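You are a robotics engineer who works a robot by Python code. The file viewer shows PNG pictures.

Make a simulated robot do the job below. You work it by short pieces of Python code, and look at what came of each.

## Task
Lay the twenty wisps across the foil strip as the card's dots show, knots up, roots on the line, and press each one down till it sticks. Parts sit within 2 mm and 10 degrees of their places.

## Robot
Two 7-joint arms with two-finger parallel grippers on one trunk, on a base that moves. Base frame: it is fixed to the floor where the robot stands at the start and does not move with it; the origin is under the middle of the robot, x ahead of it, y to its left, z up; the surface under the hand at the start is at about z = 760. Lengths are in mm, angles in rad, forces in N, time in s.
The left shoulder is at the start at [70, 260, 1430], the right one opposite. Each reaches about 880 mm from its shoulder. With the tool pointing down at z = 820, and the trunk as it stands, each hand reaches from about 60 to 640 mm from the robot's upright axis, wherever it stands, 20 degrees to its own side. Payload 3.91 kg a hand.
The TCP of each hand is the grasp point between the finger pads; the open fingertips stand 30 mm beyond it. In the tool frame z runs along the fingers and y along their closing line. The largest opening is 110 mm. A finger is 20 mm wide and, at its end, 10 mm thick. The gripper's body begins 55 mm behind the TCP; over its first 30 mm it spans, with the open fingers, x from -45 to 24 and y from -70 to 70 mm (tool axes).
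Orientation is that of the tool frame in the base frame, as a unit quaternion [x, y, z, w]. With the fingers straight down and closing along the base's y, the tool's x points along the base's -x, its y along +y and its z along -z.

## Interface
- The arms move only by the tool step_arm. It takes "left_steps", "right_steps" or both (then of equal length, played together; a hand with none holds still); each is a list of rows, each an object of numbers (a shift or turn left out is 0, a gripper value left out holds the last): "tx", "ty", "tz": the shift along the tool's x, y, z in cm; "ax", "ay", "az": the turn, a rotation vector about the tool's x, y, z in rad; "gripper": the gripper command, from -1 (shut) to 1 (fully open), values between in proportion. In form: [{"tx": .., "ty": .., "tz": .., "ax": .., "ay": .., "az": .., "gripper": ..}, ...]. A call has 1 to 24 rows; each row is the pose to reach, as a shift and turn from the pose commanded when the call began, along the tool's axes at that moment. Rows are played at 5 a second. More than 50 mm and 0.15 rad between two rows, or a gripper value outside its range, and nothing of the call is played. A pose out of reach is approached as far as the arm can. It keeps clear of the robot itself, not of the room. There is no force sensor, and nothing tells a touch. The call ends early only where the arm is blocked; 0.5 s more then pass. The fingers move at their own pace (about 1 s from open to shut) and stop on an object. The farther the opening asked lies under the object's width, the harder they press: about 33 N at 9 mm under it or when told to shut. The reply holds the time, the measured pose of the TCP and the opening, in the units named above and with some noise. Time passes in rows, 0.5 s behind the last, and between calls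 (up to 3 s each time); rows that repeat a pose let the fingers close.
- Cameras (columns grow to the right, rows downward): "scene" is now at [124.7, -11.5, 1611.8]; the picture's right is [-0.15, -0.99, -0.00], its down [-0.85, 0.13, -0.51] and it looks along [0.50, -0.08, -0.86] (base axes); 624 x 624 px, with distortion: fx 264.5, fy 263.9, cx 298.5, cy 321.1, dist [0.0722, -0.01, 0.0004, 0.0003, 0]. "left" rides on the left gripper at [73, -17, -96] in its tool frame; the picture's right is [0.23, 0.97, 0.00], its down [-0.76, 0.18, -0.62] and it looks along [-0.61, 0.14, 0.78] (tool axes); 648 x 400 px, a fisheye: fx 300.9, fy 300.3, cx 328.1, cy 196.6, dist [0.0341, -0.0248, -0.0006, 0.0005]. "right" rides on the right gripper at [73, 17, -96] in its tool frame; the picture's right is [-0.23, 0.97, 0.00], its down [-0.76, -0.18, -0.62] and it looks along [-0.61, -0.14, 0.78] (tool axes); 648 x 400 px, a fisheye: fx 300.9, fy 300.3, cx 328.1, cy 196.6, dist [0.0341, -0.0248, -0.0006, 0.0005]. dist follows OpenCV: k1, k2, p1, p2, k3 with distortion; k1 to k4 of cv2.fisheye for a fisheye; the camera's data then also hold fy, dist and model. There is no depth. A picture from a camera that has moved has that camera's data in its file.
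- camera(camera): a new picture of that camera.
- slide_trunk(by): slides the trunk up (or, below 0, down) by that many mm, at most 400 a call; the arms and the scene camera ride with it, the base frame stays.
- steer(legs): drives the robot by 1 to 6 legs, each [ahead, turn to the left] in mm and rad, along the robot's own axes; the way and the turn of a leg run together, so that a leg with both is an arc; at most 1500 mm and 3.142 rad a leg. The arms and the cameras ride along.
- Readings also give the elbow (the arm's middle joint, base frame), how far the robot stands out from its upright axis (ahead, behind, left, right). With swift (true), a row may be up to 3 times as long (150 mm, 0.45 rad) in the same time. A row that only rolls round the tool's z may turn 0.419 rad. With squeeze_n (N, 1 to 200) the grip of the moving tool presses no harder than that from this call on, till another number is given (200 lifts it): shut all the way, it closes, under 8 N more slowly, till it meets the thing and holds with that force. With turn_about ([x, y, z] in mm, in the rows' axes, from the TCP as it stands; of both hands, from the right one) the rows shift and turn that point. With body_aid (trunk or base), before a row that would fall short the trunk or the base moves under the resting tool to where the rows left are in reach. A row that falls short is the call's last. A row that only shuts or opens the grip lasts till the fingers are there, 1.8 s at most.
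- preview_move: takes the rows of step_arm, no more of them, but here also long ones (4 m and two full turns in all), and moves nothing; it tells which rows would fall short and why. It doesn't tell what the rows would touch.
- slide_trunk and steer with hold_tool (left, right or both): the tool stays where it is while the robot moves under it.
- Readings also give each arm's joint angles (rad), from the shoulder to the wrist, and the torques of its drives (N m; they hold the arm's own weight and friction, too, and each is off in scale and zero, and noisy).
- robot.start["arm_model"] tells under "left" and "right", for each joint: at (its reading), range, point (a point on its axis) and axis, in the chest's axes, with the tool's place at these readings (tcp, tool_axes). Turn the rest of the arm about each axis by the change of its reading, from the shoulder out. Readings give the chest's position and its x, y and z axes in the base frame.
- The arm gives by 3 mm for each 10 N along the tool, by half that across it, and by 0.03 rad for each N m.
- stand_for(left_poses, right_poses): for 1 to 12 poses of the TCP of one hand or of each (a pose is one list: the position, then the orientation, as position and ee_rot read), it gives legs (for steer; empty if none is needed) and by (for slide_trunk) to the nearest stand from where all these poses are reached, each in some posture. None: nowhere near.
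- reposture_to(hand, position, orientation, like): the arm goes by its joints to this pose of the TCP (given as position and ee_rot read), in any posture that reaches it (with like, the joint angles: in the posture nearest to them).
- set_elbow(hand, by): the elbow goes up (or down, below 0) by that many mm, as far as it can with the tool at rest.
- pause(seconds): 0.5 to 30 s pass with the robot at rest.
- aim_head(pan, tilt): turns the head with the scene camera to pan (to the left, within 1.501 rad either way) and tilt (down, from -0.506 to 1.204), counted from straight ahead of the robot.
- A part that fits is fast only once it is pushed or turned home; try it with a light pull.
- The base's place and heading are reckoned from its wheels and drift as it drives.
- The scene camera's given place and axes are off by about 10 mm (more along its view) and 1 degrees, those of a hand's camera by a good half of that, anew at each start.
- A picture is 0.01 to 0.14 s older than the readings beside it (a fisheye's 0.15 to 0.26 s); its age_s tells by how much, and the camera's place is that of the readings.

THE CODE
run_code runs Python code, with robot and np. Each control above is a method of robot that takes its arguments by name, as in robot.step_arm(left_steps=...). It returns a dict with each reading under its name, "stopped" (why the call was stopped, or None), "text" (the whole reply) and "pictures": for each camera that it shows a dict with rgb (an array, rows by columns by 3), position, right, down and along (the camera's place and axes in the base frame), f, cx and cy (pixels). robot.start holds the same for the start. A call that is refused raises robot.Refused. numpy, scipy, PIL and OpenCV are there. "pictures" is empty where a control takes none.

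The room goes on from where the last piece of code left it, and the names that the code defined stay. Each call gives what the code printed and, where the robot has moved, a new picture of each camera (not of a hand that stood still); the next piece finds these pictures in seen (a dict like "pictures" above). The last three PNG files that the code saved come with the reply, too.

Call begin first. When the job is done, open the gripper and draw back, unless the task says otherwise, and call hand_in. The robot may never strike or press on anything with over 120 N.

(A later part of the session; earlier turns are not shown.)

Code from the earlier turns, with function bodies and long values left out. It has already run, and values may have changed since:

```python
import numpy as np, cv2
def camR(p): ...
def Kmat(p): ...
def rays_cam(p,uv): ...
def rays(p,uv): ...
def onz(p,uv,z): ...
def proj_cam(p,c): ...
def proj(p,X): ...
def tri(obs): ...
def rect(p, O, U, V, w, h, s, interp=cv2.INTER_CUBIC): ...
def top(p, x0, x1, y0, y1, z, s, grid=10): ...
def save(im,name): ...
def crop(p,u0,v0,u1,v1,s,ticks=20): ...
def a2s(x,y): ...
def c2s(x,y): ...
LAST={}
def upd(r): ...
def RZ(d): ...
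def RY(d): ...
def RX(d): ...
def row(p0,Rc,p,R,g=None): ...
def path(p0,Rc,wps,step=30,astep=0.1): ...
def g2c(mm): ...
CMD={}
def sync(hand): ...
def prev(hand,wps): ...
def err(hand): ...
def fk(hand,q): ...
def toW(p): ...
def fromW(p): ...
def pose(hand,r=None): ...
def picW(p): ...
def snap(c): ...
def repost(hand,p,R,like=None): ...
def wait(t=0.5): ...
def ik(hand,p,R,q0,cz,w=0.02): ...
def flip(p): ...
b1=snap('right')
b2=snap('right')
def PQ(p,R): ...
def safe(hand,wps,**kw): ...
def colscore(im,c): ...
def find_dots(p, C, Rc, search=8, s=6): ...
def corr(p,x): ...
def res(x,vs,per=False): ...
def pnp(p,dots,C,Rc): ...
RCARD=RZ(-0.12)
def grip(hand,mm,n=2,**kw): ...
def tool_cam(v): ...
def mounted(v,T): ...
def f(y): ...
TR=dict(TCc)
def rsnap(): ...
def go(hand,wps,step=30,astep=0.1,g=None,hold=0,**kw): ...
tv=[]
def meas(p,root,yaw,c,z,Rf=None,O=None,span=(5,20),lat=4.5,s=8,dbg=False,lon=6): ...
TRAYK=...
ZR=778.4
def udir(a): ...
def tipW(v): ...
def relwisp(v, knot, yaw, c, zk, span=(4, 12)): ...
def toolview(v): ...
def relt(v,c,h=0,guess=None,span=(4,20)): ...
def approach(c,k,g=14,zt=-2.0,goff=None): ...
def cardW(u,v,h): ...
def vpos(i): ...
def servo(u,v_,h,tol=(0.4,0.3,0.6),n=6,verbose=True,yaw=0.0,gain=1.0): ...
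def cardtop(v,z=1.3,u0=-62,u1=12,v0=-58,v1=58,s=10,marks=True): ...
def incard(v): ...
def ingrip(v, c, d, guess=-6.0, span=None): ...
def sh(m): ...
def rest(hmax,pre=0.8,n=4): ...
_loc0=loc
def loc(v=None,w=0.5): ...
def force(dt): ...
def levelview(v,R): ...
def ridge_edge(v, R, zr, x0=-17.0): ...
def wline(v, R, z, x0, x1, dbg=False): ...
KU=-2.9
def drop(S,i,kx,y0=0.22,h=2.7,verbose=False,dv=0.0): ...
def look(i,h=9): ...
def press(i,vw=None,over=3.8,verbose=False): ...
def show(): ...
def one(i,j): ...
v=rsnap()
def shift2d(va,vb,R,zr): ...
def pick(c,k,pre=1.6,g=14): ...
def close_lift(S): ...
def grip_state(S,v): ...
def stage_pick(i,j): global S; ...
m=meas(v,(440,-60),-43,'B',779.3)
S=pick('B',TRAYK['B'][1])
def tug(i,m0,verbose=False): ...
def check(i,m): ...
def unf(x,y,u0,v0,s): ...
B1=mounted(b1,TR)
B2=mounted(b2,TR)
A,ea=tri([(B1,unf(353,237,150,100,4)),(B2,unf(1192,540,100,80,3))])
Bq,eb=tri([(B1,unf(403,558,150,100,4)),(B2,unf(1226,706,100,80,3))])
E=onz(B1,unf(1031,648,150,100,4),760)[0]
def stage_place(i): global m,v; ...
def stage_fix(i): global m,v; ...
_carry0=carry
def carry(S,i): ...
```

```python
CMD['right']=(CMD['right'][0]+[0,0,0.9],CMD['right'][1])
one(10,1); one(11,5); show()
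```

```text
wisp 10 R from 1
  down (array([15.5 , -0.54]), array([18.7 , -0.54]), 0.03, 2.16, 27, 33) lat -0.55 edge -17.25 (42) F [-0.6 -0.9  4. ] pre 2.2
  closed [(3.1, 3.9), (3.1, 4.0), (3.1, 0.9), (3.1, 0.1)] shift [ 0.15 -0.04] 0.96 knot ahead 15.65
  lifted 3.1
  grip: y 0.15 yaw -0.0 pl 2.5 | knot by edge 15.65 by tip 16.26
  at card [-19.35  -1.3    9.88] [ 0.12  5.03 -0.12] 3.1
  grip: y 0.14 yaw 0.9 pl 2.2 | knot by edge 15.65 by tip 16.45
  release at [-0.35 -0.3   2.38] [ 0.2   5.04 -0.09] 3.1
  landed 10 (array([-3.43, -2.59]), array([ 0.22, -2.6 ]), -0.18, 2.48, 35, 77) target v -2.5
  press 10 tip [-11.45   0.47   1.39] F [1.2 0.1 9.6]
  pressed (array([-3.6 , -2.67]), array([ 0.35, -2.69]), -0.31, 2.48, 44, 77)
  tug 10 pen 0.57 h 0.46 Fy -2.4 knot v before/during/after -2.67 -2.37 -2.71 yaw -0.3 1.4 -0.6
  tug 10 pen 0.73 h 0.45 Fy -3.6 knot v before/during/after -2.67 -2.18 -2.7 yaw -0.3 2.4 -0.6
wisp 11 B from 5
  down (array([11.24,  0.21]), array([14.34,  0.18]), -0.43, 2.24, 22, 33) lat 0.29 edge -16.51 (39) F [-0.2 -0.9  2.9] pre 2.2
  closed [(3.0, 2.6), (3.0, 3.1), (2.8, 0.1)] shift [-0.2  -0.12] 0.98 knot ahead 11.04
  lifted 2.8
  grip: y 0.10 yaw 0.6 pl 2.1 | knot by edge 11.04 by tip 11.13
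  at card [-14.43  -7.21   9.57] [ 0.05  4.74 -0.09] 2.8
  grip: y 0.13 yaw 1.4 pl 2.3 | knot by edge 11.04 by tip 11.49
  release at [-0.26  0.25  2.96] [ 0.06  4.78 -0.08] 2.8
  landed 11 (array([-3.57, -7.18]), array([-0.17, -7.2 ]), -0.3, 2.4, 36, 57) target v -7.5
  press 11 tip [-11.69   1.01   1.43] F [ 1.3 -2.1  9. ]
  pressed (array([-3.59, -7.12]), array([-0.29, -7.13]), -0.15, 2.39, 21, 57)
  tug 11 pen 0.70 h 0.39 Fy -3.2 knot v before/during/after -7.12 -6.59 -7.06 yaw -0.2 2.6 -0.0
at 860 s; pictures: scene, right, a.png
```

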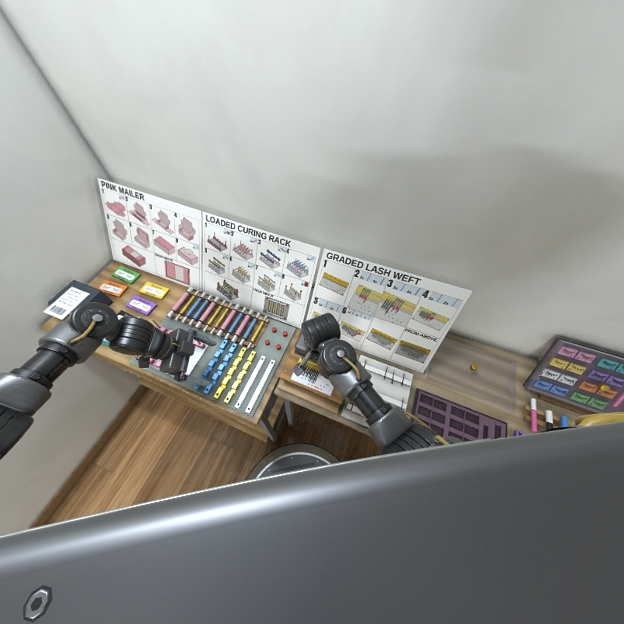

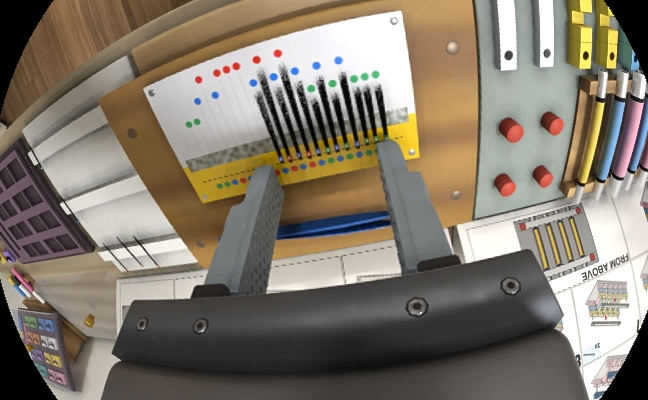

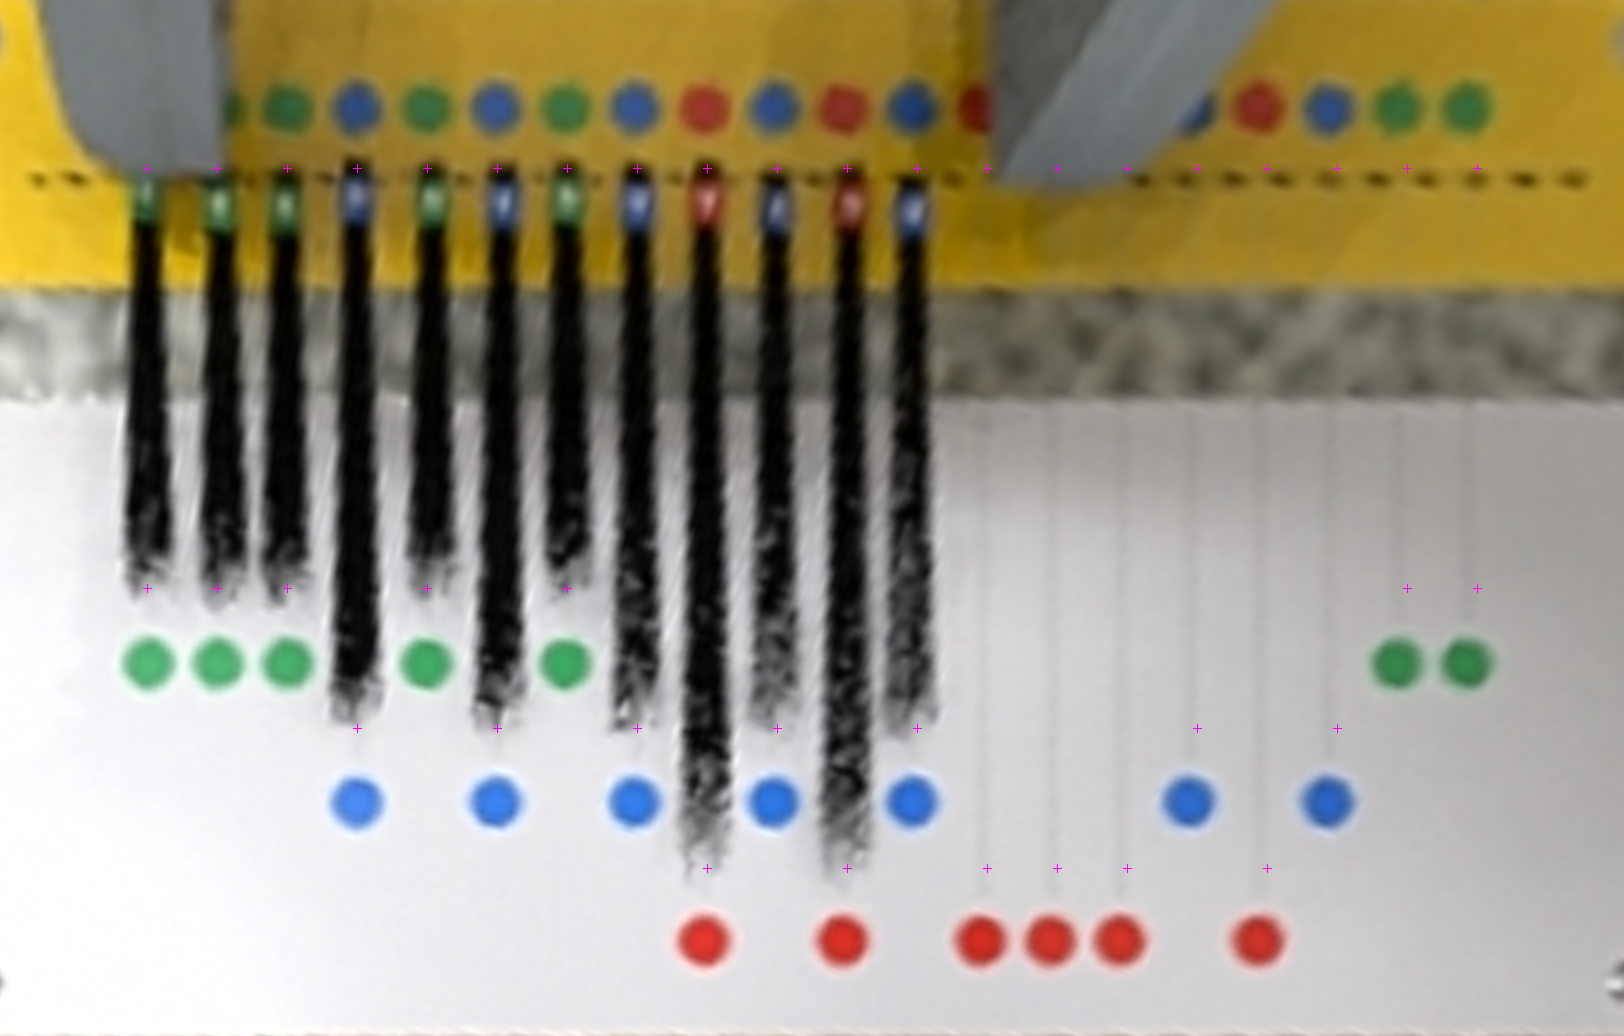

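```python
one(12,3); one(13,4); show()
```

```text
wisp 12 R from 3
  down (array([15.47,  0.2 ]), array([19.42,  0.19]), -0.21, 2.08, 30, 33) lat 0.26 edge -16.78 (46) F [ 0.  -0.6  3.6] pre 1.6
  closed [(3.0, 3.8), (3.0, 1.0), (3.0, 1.4), (3.0, 1.0), (3.0, 1.0), (3.0, 0.6)] shift [ 0.01 -0.34] 0.95 knot ahead 15.48
  lifted 3.0
  grip: y 0.12 yaw -0.1 pl 2.4 | knot by edge 15.48 by tip 16.25
  at card [-20.21 -11.99   9.38] [ 0.11  4.83 -0.05] 3.0
  grip: y 0.15 yaw 0.3 pl 2.5 | knot by edge 15.48 by tip 15.61
  release at [-0.04  0.03  2.87] [ 0.09  4.82 -0.05] 3.0
  landed 12 (array([ -2.51, -12.46]), array([  0.89, -12.47]), -0.15, 2.52, 37, 77) target v -12.5
  press 12 tip [-11.65   0.33   1.3 ] F [-1.1 -1.5 10.6]
  pressed (array([ -2.45, -12.42]), array([  0.9 , -12.42]), -0.04, 2.51, 36, 77)
  tug 12 pen 0.75 h 0.42 Fy -2.8 knot v before/during/after -12.42 -12.07 -12.42 yaw -0.0 1.8 -0.3
wisp 13 R from 4
  down (array([12.  ,  0.23]), array([15.14,  0.39]), 2.87, 2.15, 18, 33) lat -0.37 edge -16.40 (45) F [0.6 2.1 3.2] pre 2.2
  closed [(3.1, 3.6), (3.1, 3.8), (3.1, 1.2), (3.1, 0.5)] shift [0.32 0.14] 0.95 knot ahead 12.32
  lifted 3.1
  grip: y 0.14 yaw 0.3 pl 2.4 | knot by edge 12.32 by tip 12.40
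  at card [-15.44 -17.13   9.66] [0.17 4.7  0.13] 3.1
  grip: y 0.18 yaw 0.4 pl 2.7 | knot by edge 12.32 by tip 12.10
  release at [0.35 0.16 2.38] [0.22 4.74 0.16] 3.1
  landed 13 (array([ -2.53, -17.26]), array([  0.97, -17.27]), -0.14, 2.49, 46, 77) target v -17.5
  press 13 tip [-11.52   0.84   1.13] F [ 0.1 -2.4  8.4]
  pressed (array([ -2.71, -17.26]), array([  0.64, -17.27]), -0.09, 2.51, 32, 77)
  tug 13 pen 0.86 h 1.07 Fy -3.1 knot v before/during/after -17.26 -16.65 -17.18 yaw -0.1 3.4 0.1
at 954 s; pictures: scene, right, a.png
```

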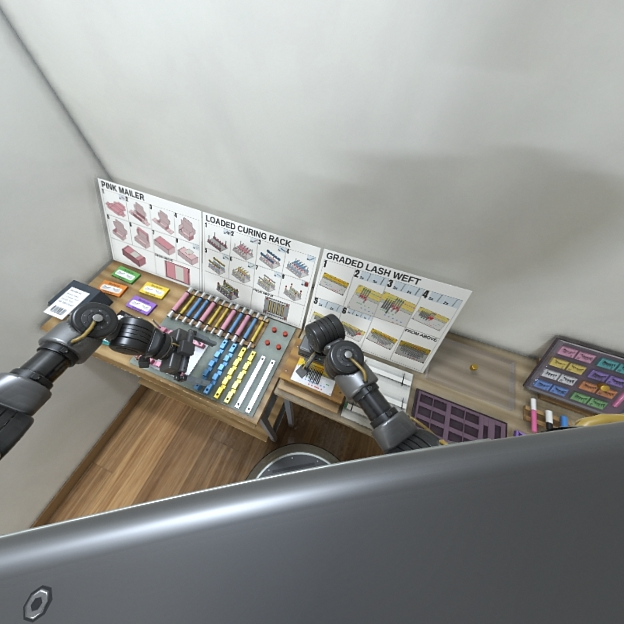

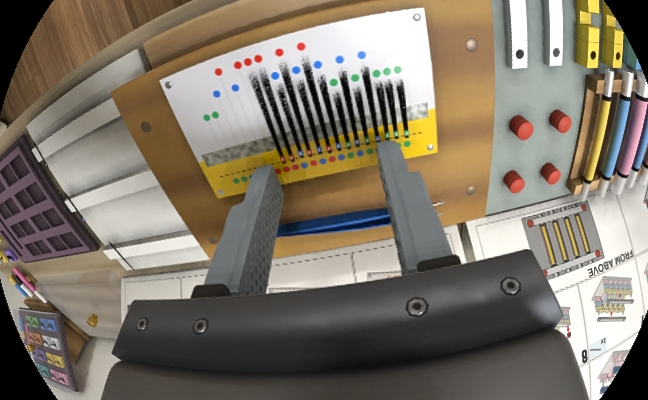

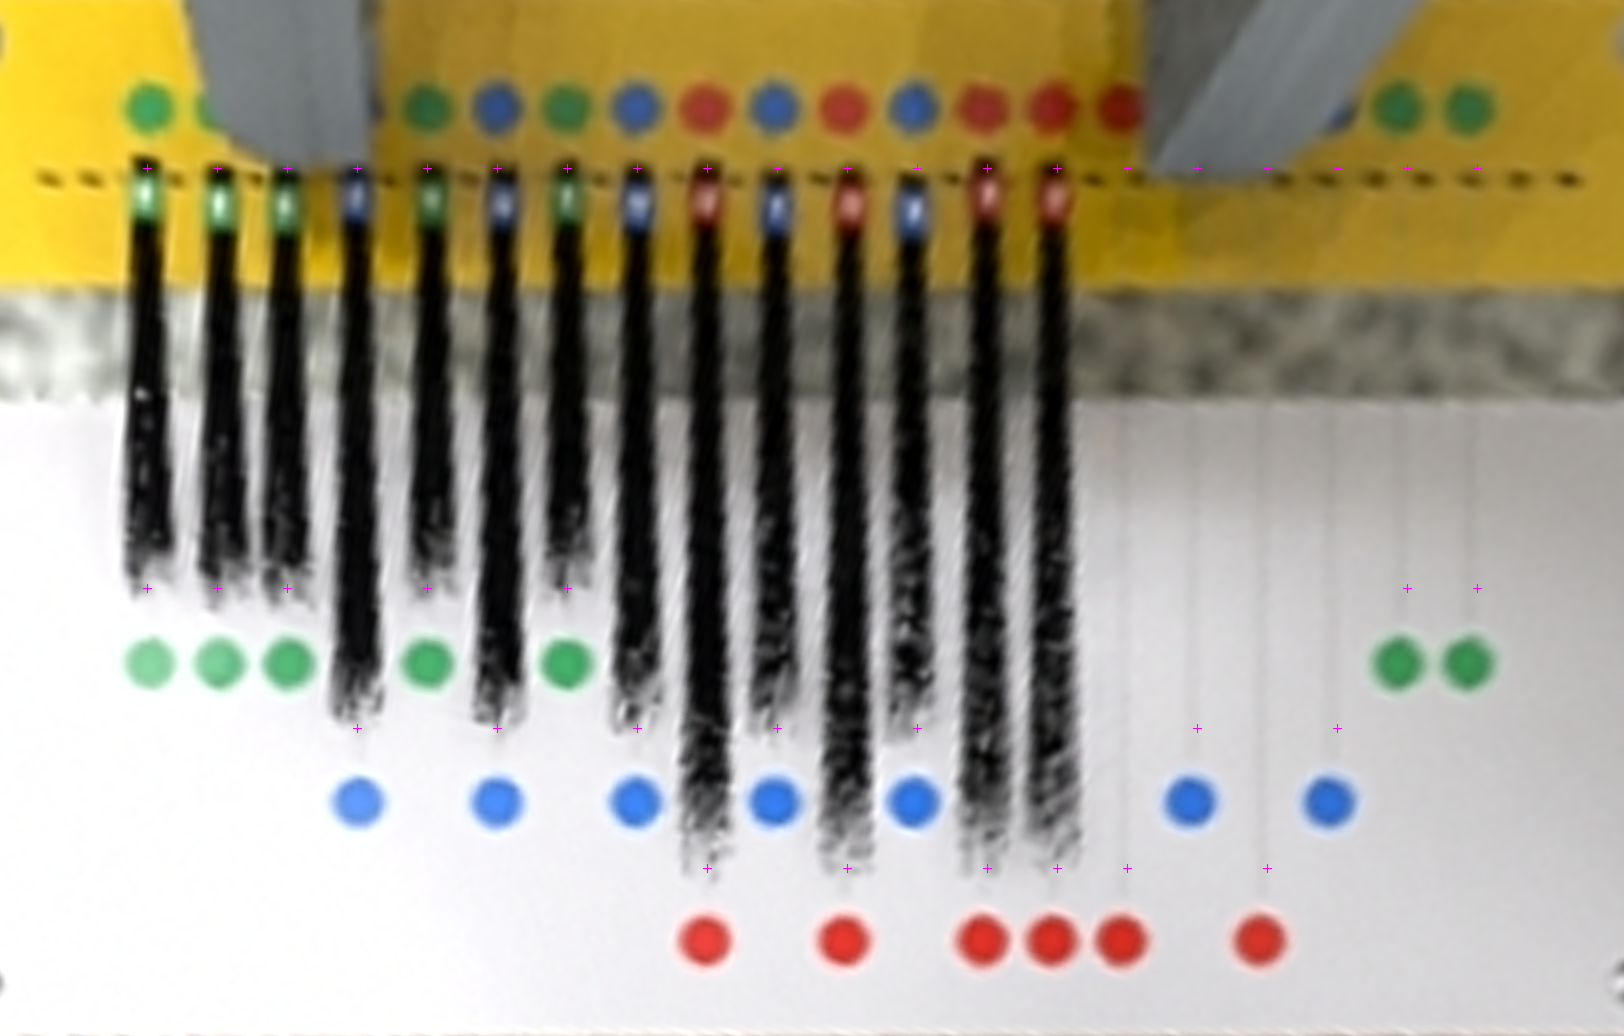

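```python
one(14,5); one(15,6); show()
```

```text
wisp 14 R from 5
  down (array([17.32,  0.35]), array([20.67,  0.41]), 1.02, 2.03, 26, 33) lat 0.04 edge -16.10 (36) F [-0.5 -0.2  2.9] pre 1.6
  closed [(2.8, 2.9), (2.8, 0.3)] shift [ 0.2  -0.42] 0.97 knot ahead 17.52
  lifted 2.8
  grip: y 0.13 yaw 0.2 pl 2.5 | knot by edge 17.52 by tip 17.88
  at card [-20.61 -22.16  10.46] [-0.03  4.76 -0.05] 2.8
  grip: y 0.15 yaw 0.7 pl 2.3 | knot by edge 17.52 by tip 17.53
  release at [ 0.32 -0.23  2.67] [-0.01  4.79 -0.03] 2.8
  landed 14 (array([ -2.45, -22.53]), array([  0.95, -22.53]), -0.11, 2.47, 40, 77) target v -22.5
  press 14 tip [-11.77   0.79   1.27] F [-1.4 -0.4 10.5]
  pressed (array([ -2.45, -22.45]), array([  0.9 , -22.44]), 0.13, 2.58, 33, 77)
  tug 14 pen 0.72 h 0.38 Fy -3.7 knot v before/during/after -22.45 -22.01 -22.4 yaw 0.1 2.6 0.1
wisp 15 B from 6
  down (array([11.87, -0.17]), array([15.02, -0.16]), 0.14, 2.25, 20, 33) lat -0.20 edge -15.89 (28) F [0.2 0.6 3.1] pre 1.6
  closed [(2.9, 3.1), (2.9, 3.4), (2.9, 0.8), (2.9, -0.2)] shift [-0.06  0.63] 0.98 knot ahead 11.80
  lifted 2.9
  grip: y 0.12 yaw 0.3 pl 2.4 | knot by edge 11.80 by tip 11.43
  at card [-15.53 -27.69   8.79] [-0.13  4.86  0.07] 2.9
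  grip: y 0.17 yaw 0.6 pl 2.5 | knot by edge 11.80 by tip 11.83
  release at [-0.09 -0.33  3.34] [-0.13  4.88  0.06] 2.9
  landed 15 (array([ -2.84, -27.65]), array([  0.36, -27.65]), -0.06, 2.43, 28, 57) target v -27.5
  press 15 tip [-11.85   0.56   1.25] F [ 0.5 -0.3 10.1]
  pressed (array([ -2.98, -27.61]), array([  0.22, -27.61]), 0.09, 2.44, 23, 57)
  tug 15 pen 0.58 h 0.43 Fy -1.8 knot v before/during/after -27.61 -27.2 -27.53 yaw 0.1 2.1 0.2
at 1049 s; pictures: scene, right, a.png
```

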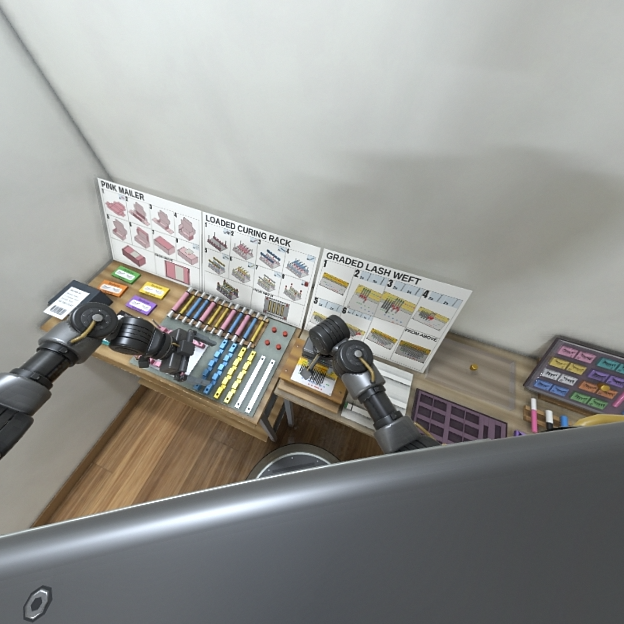

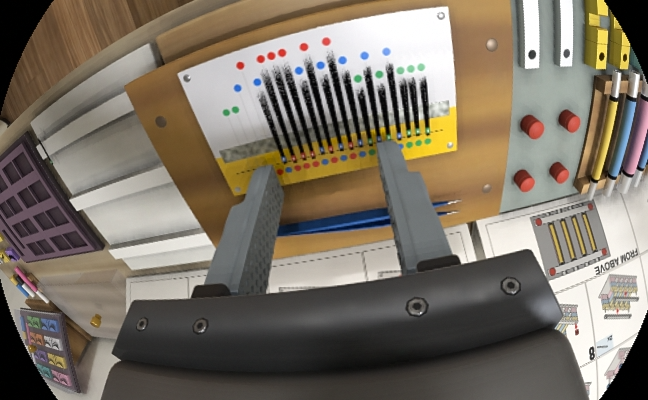

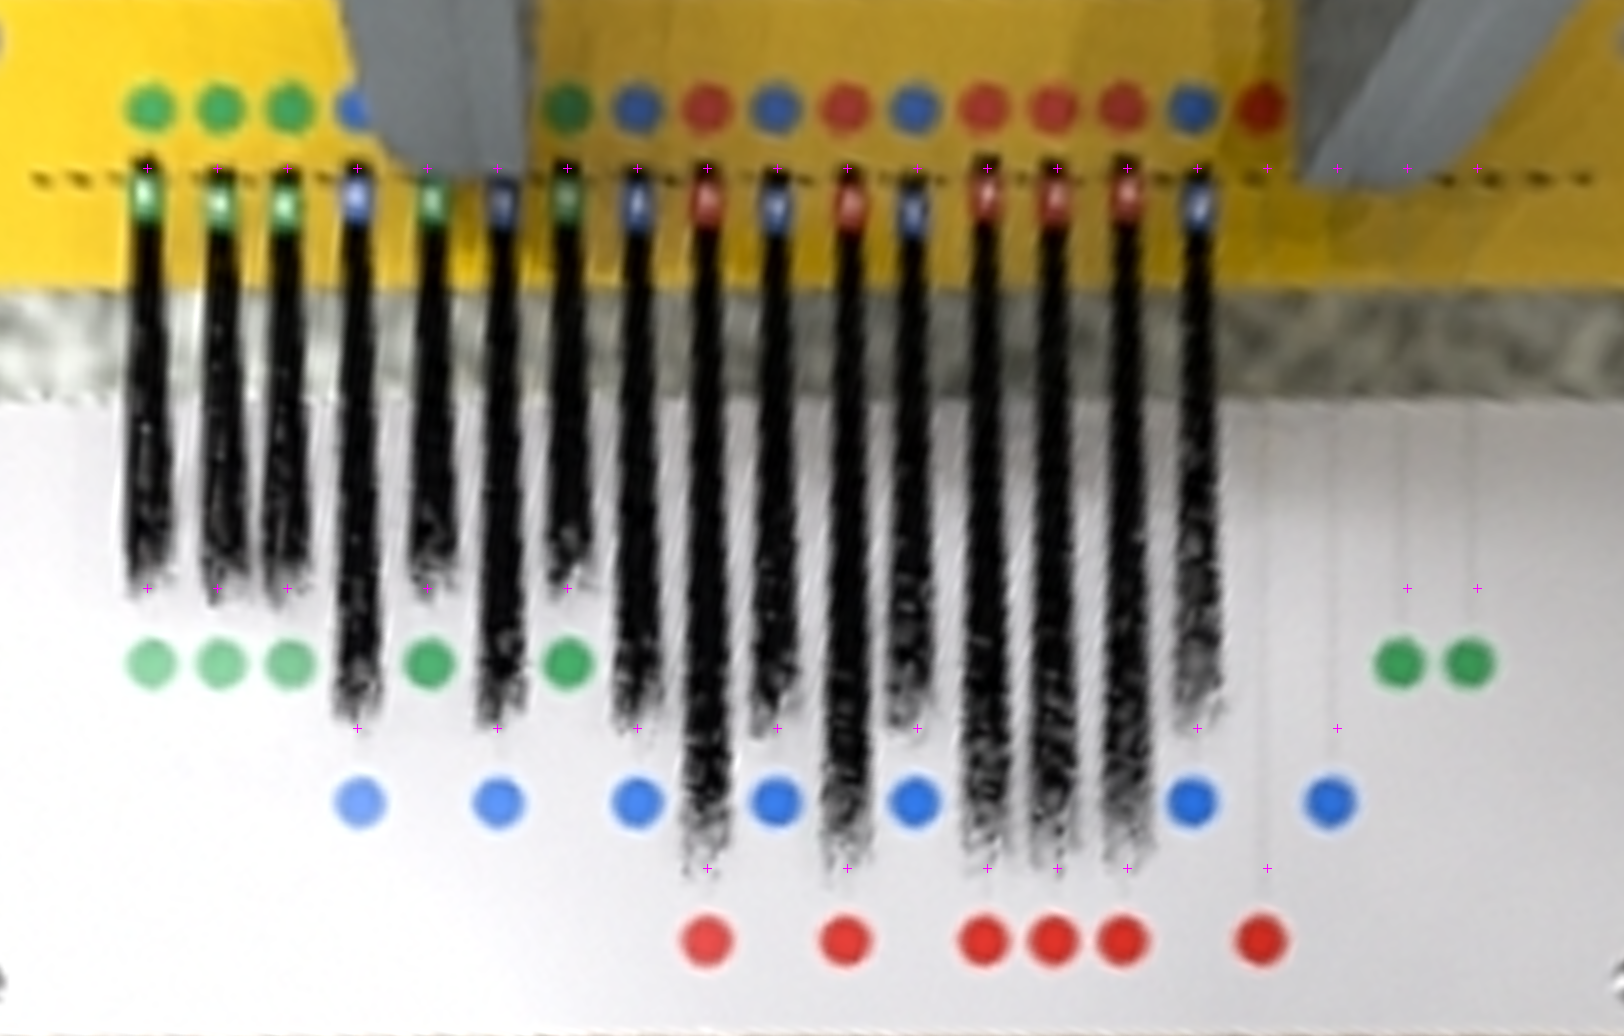

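```python
S=pick('R',TRAYK['R'][0],g=12); print(LAST['right_opening'])
save(crop(flip(S['va']),170,130,420,350,6,0),'a.png')
```

```text
Traceback (most recent call last):
  File "code92", line 2, in <module>
    S=pick('R',TRAYK['R'][0],g=12); print(LAST['right_opening'])
  File "code82", line 30, in pick
    if m is None: raise RuntimeError('wisp not seen')
                  ^^^^^^^^^^^^^^^^^^^^^^^^^^^^^^^^^^^
RuntimeError: wisp not seen
at 1052 s; pictures: scene, right
```

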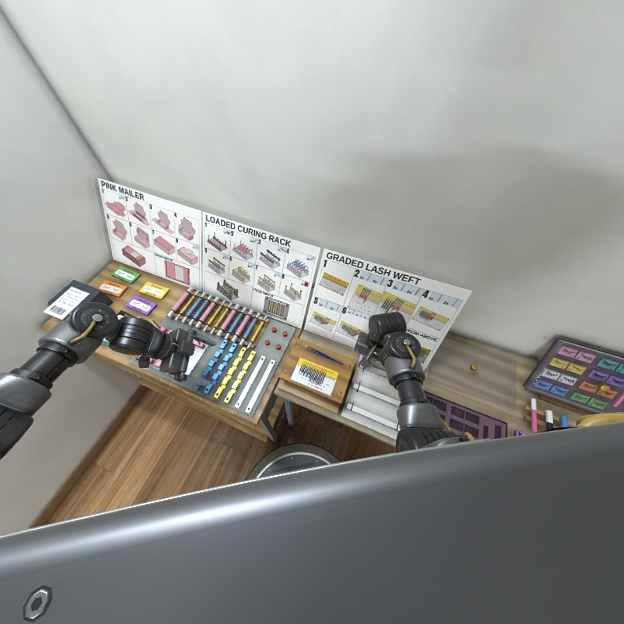

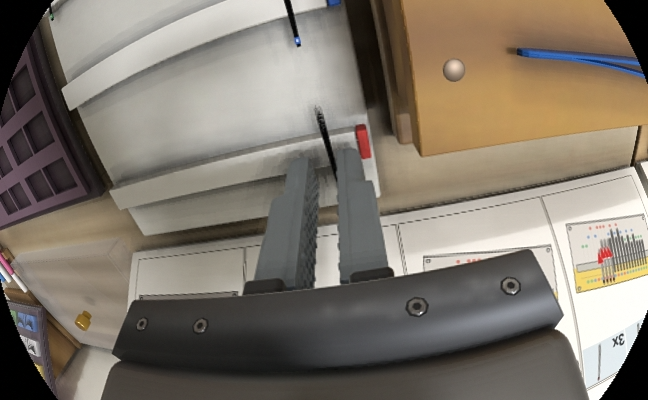

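```python
print(grip('right',20,2)); wait(); v=rsnap(); R=CMD['right'][1]
h=tipW(v)[0][2]-ZR; e,n=ridge_edge(v,R,-h)
m=meas(levelview(v,R),(15,1),0.7,'R',1.0-h,span=(4,30)); print(h,e,n,sh(m),CMD['right'][0],pose('right')[0])
save(crop(flip(v),170,130,420,350,6,0),'a.png')
```

```text
19.9
4.70723994513105 -15.27113140710775 33 (array([15.13,  3.71]), array([18.58,  3.83]), 1.97, 2.35, 25, 53) [508.11467228 -20.55028033 812.78584094] [506.94690184 -19.86576753 813.        ]
at 1053 s; pictures: scene, right, a.png
```

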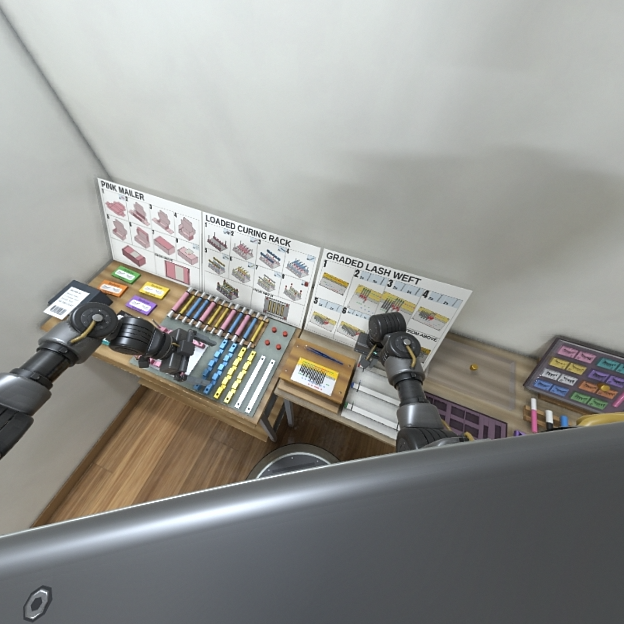

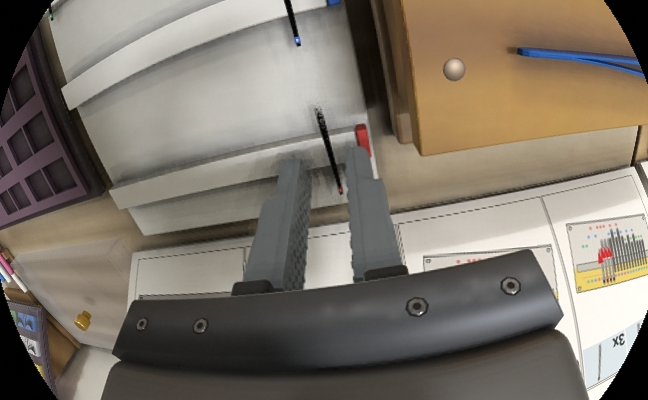

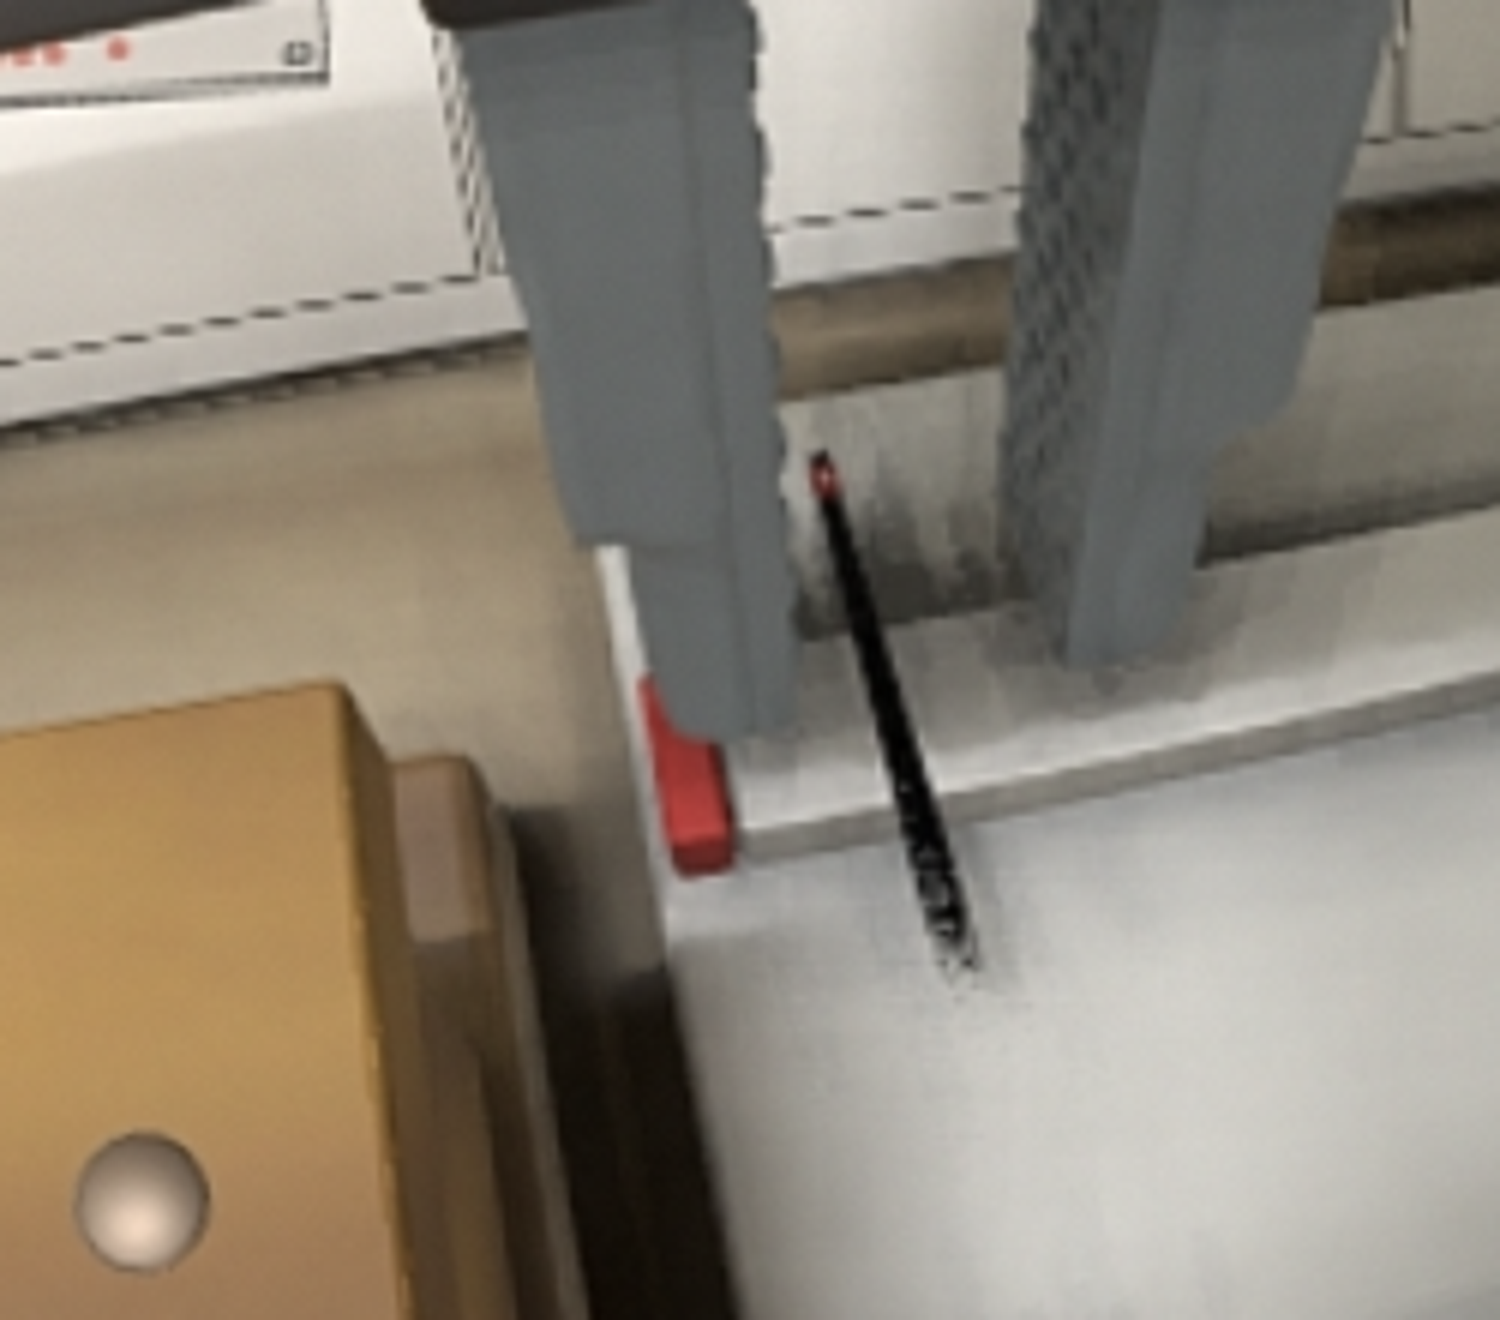

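```python
save(np.hstack([top(v,400,540,-70,20,777,7,10),top(tv[5],400,540,-70,20,777,7,10)]),'b.png')
TRAYK['R'][0]=(519.6,-16.9,2.0)
go('right',[(CMD['right'][0]+[0,0,9],CMD['right'][1])])
S=pick('R',TRAYK['R'][0],g=12); print(LAST['right_opening'])
save(crop(flip(S['va']),220,160,400,330,6,0),'a.png')
```

```text
down (array([13.94,  0.55]), array([17.09,  0.63]), 1.34, 2.09, 22, 33) lat 0.23 edge -16.94 (31) F [-0.7 -1.1  5.3] pre 2.8
11.7
at 1061 s; pictures: scene, right, b.png, a.png
```

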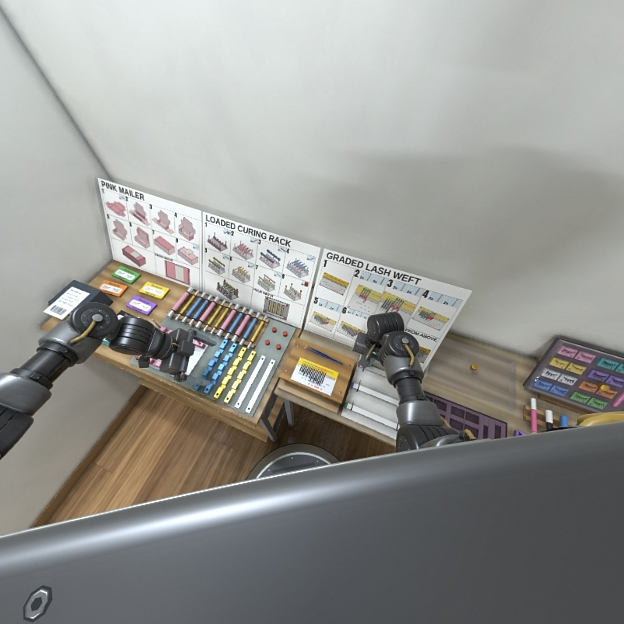

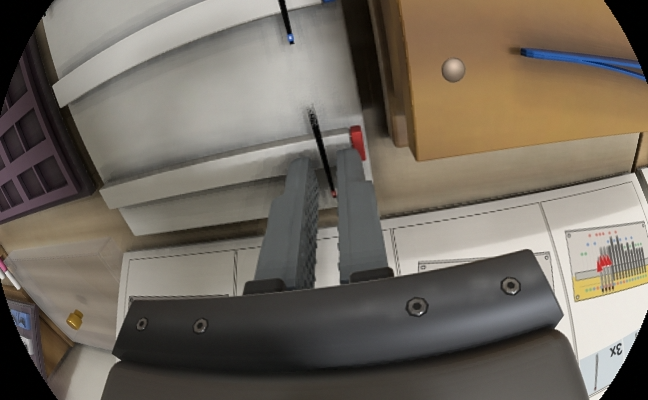

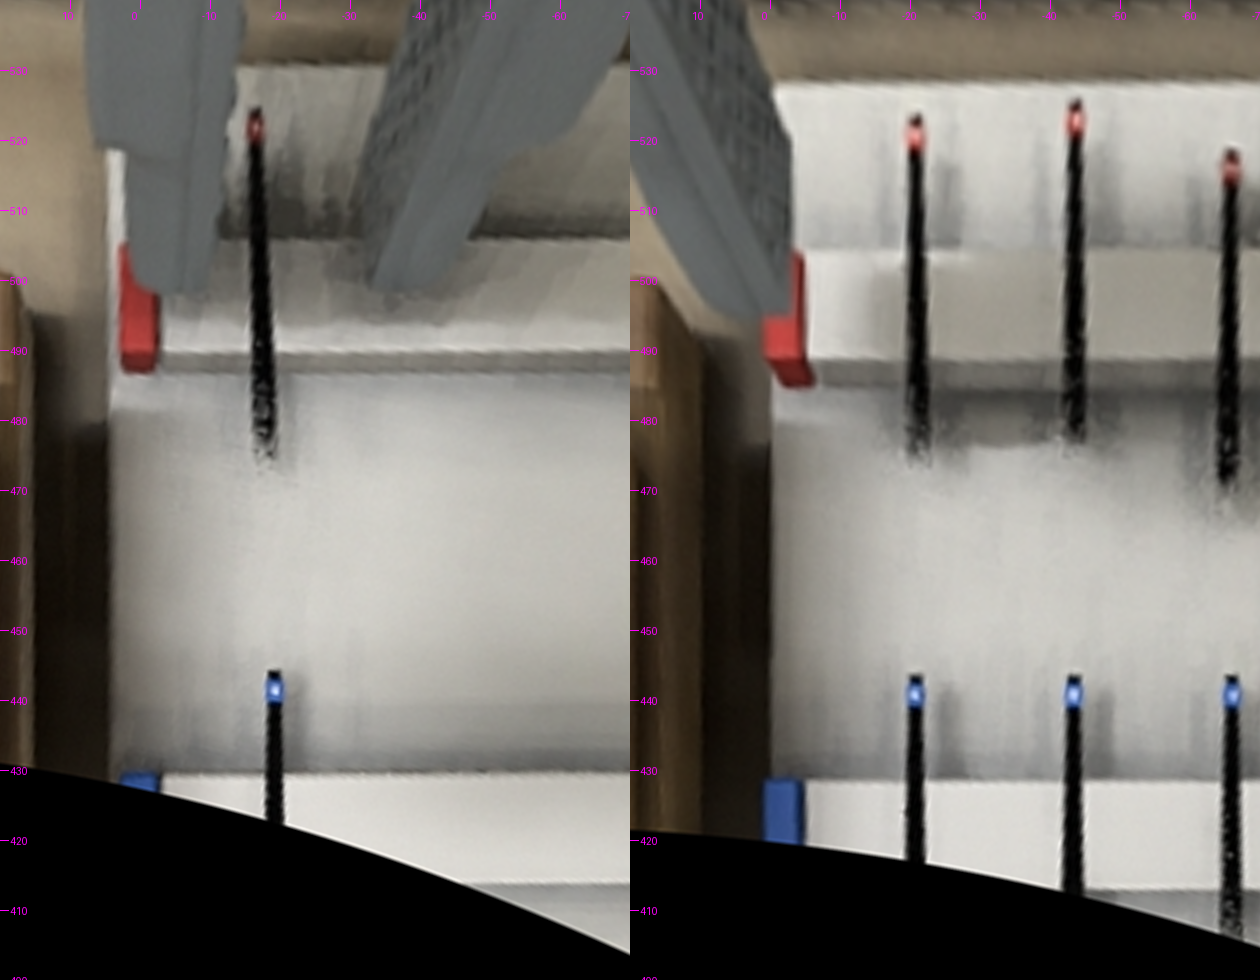

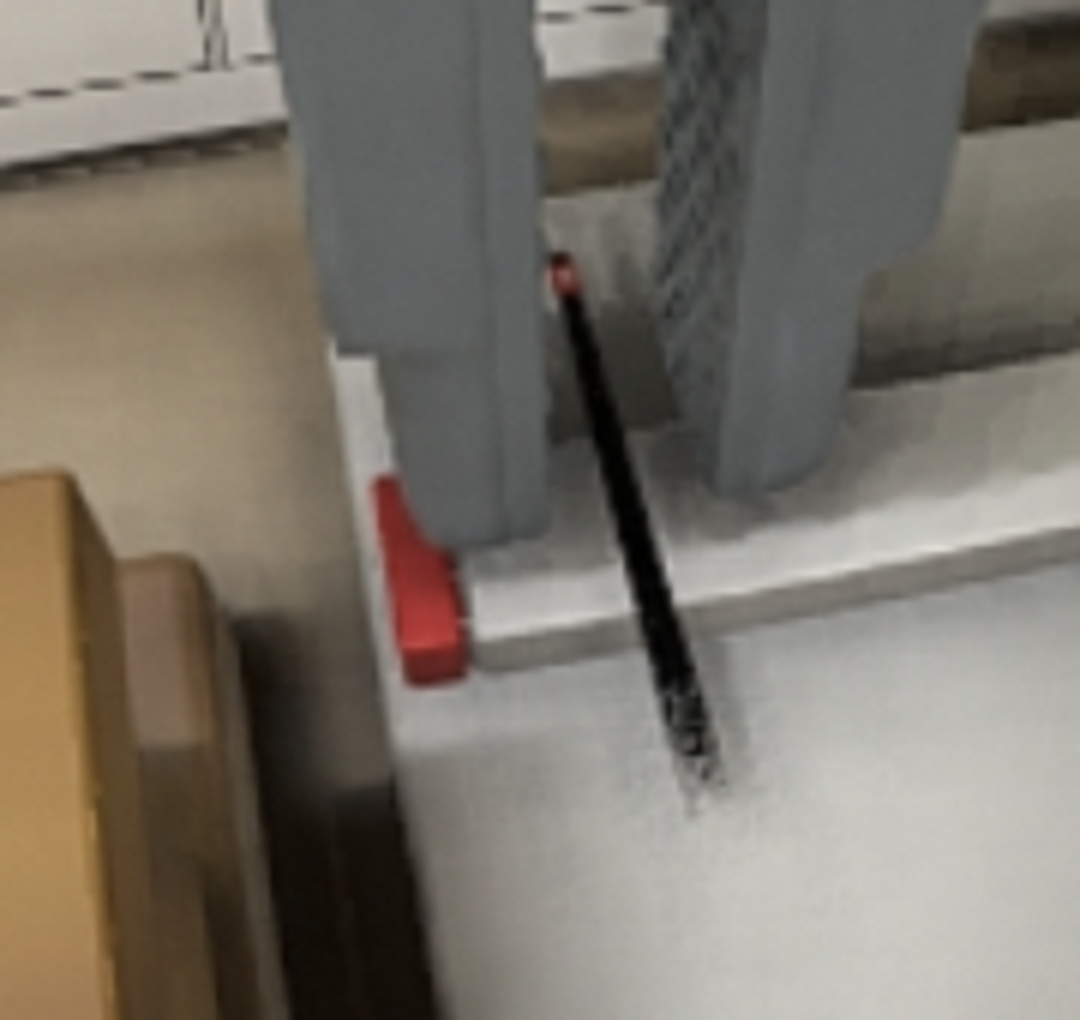

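```python
close_lift(S); b,kt=grip_state(S,S['vc']); print(b,kt); show()
```

```text
closed [(3.9, 5.0), (3.9, 4.2), (3.8, 2.4), (3.8, -0.3)] shift [-0.37 -0.3 ] 0.97 knot ahead 13.57
  lifted 3.4
  grip: y 1.36 yaw -0.5 pl 2.1 | knot by edge 13.57 by tip 13.16
{'y': 1.3550851601469798, 'xm': -19.784848133479215, 'yaw': -0.48198554486554335, 'xe': -30.415427671369354, 'pl': 2.062911733594733} 13.160492295466739
Traceback (most recent call last):
  File "code69", line 5, in loc
    return _loc0(v)
  File "code35", line 9, in loc
    c,R,e=pnp(v,d,CARDE[0],CARDE[1])
          ~~~^^^^^^^^^^^^^^^^^^^^^^^
  File "code30", line 11, in pnp
    s=least_squares(f,np.zeros(6),loss='soft_l1',f_scale=0.3,x_scale=[1,1,1,.01,.01,.01])
  File "code30", line 10, in f
    def f(y): return (proj(p,Rot.from_rotvec(y[3:]).apply(Rc.apply(DOTS[ks]))+C+y[:3])-uv).ravel()
                      ~~~~~~~~~~~~~~~~~~~~~~~~~~~~~~~~~~~~~~~~~~~~~~~~~~~~~~~~~~~~~~~~^~~
ValueError: operands could not be broadcast together with shapes (0,2) (0,)
at 1069 s; pictures: scene, right
```

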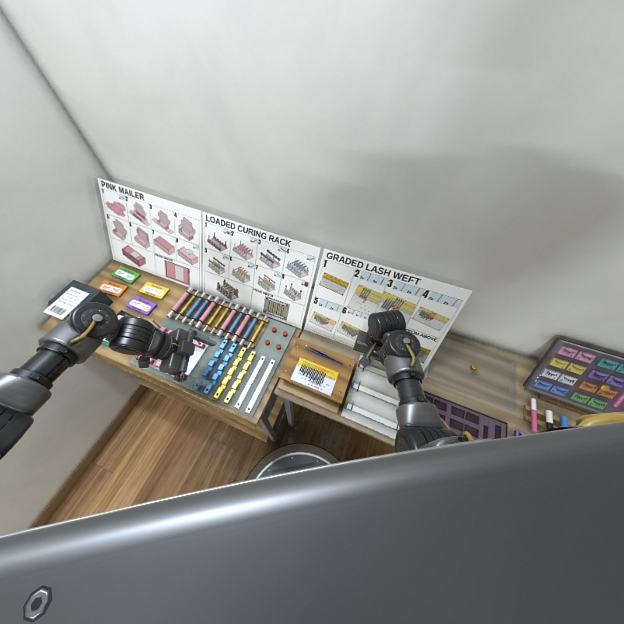

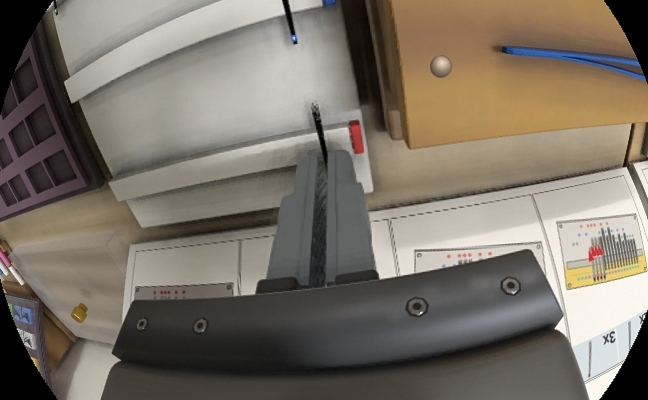

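```python
import inspect
v=rsnap()
from PIL import Image
im=Image.fromarray(v['rgb'] if isinstance(v,dict) else v)
im.crop((260,70,400,220)).resize((980,1050),Image.LANCZOS).save('g.png')
```

```text
at 1069 s; pictures: g.png
```

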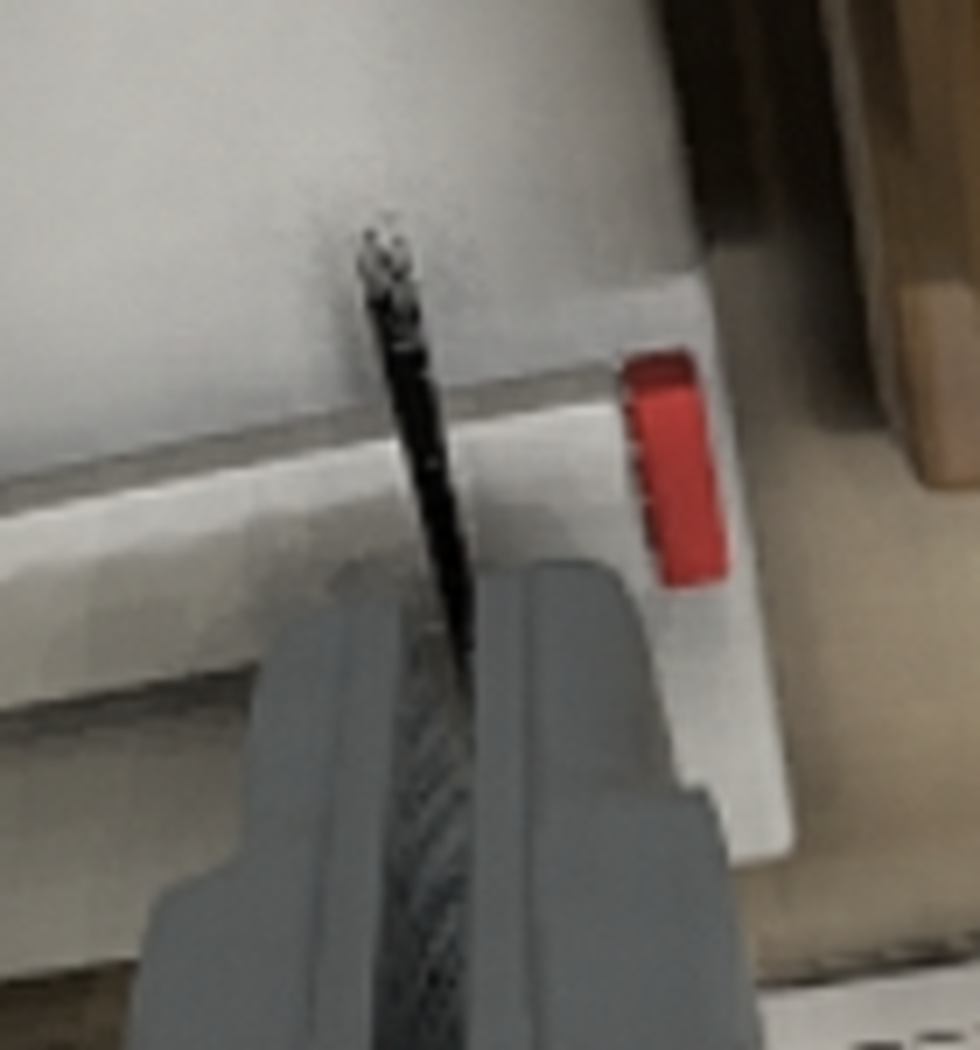

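```python
ims=[Image.fromarray(x['rgb']).crop((285,80,375,200)).resize((450,600),Image.LANCZOS) for x in (S['va'],S['vb'],S['vc'],v)]
W_=Image.new('RGB',(1800,600))
for k,i_ in enumerate(ims): W_.paste(i_,(450*k,0))
W_.save('g.png')
print(LAST['right_opening'], tipW(v)[0], ZR)
```

```text
3.4 [505.86252764 -17.56700781 788.40742067] 778.4
at 1069 s; pictures: g.png
```

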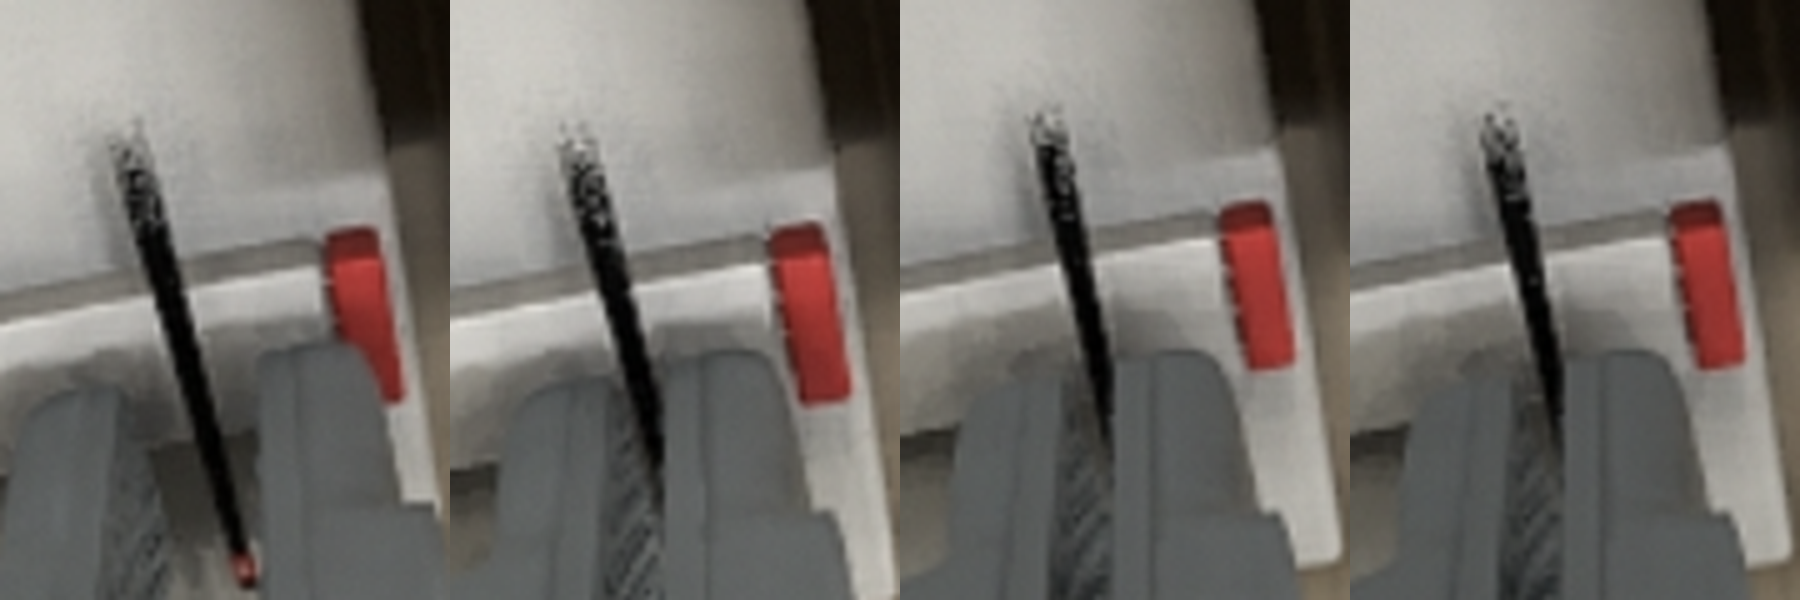

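```python
grip('right',12,2)
S=pick('R',TRAYK['R'][0],g=12)
assert abs(S['lat'])<1.5 and abs(S['e']+17)<2.5,(S['lat'],S['e'])
print(grip('right',8,2))
close_lift(S); b,kt=grip_state(S,S['vc'])
ims=[Image.fromarray(x['rgb']).crop((285,80,375,200)).resize((450,600),Image.LANCZOS) for x in (S['va'],S['vb'],S['vc'])]
W_=Image.new('RGB',(1350,600))
for k,i_ in enumerate(ims): W_.paste(i_,(450*k,0))
W_.save('g.png')
```

```text
down (array([13.72, -0.6 ]), array([17.32, -0.64]), -0.77, 2.17, 25, 33) lat -0.41 edge -16.78 (31) F [-0.3 -1.2  6.1] pre 2.8
9.2
  closed [(2.9, 5.2), (2.9, 5.6), (2.9, 3.7), (2.9, 1.0), (2.9, 1.1), (2.9, -0.0)] shift [-0.34 -0.52] 0.97 knot ahead 13.39
  lifted 2.9
  grip: y 0.01 yaw 0.4 pl 2.5 | knot by edge 13.39 by tip 14.22
at 1086 s; pictures: scene, g.png
```

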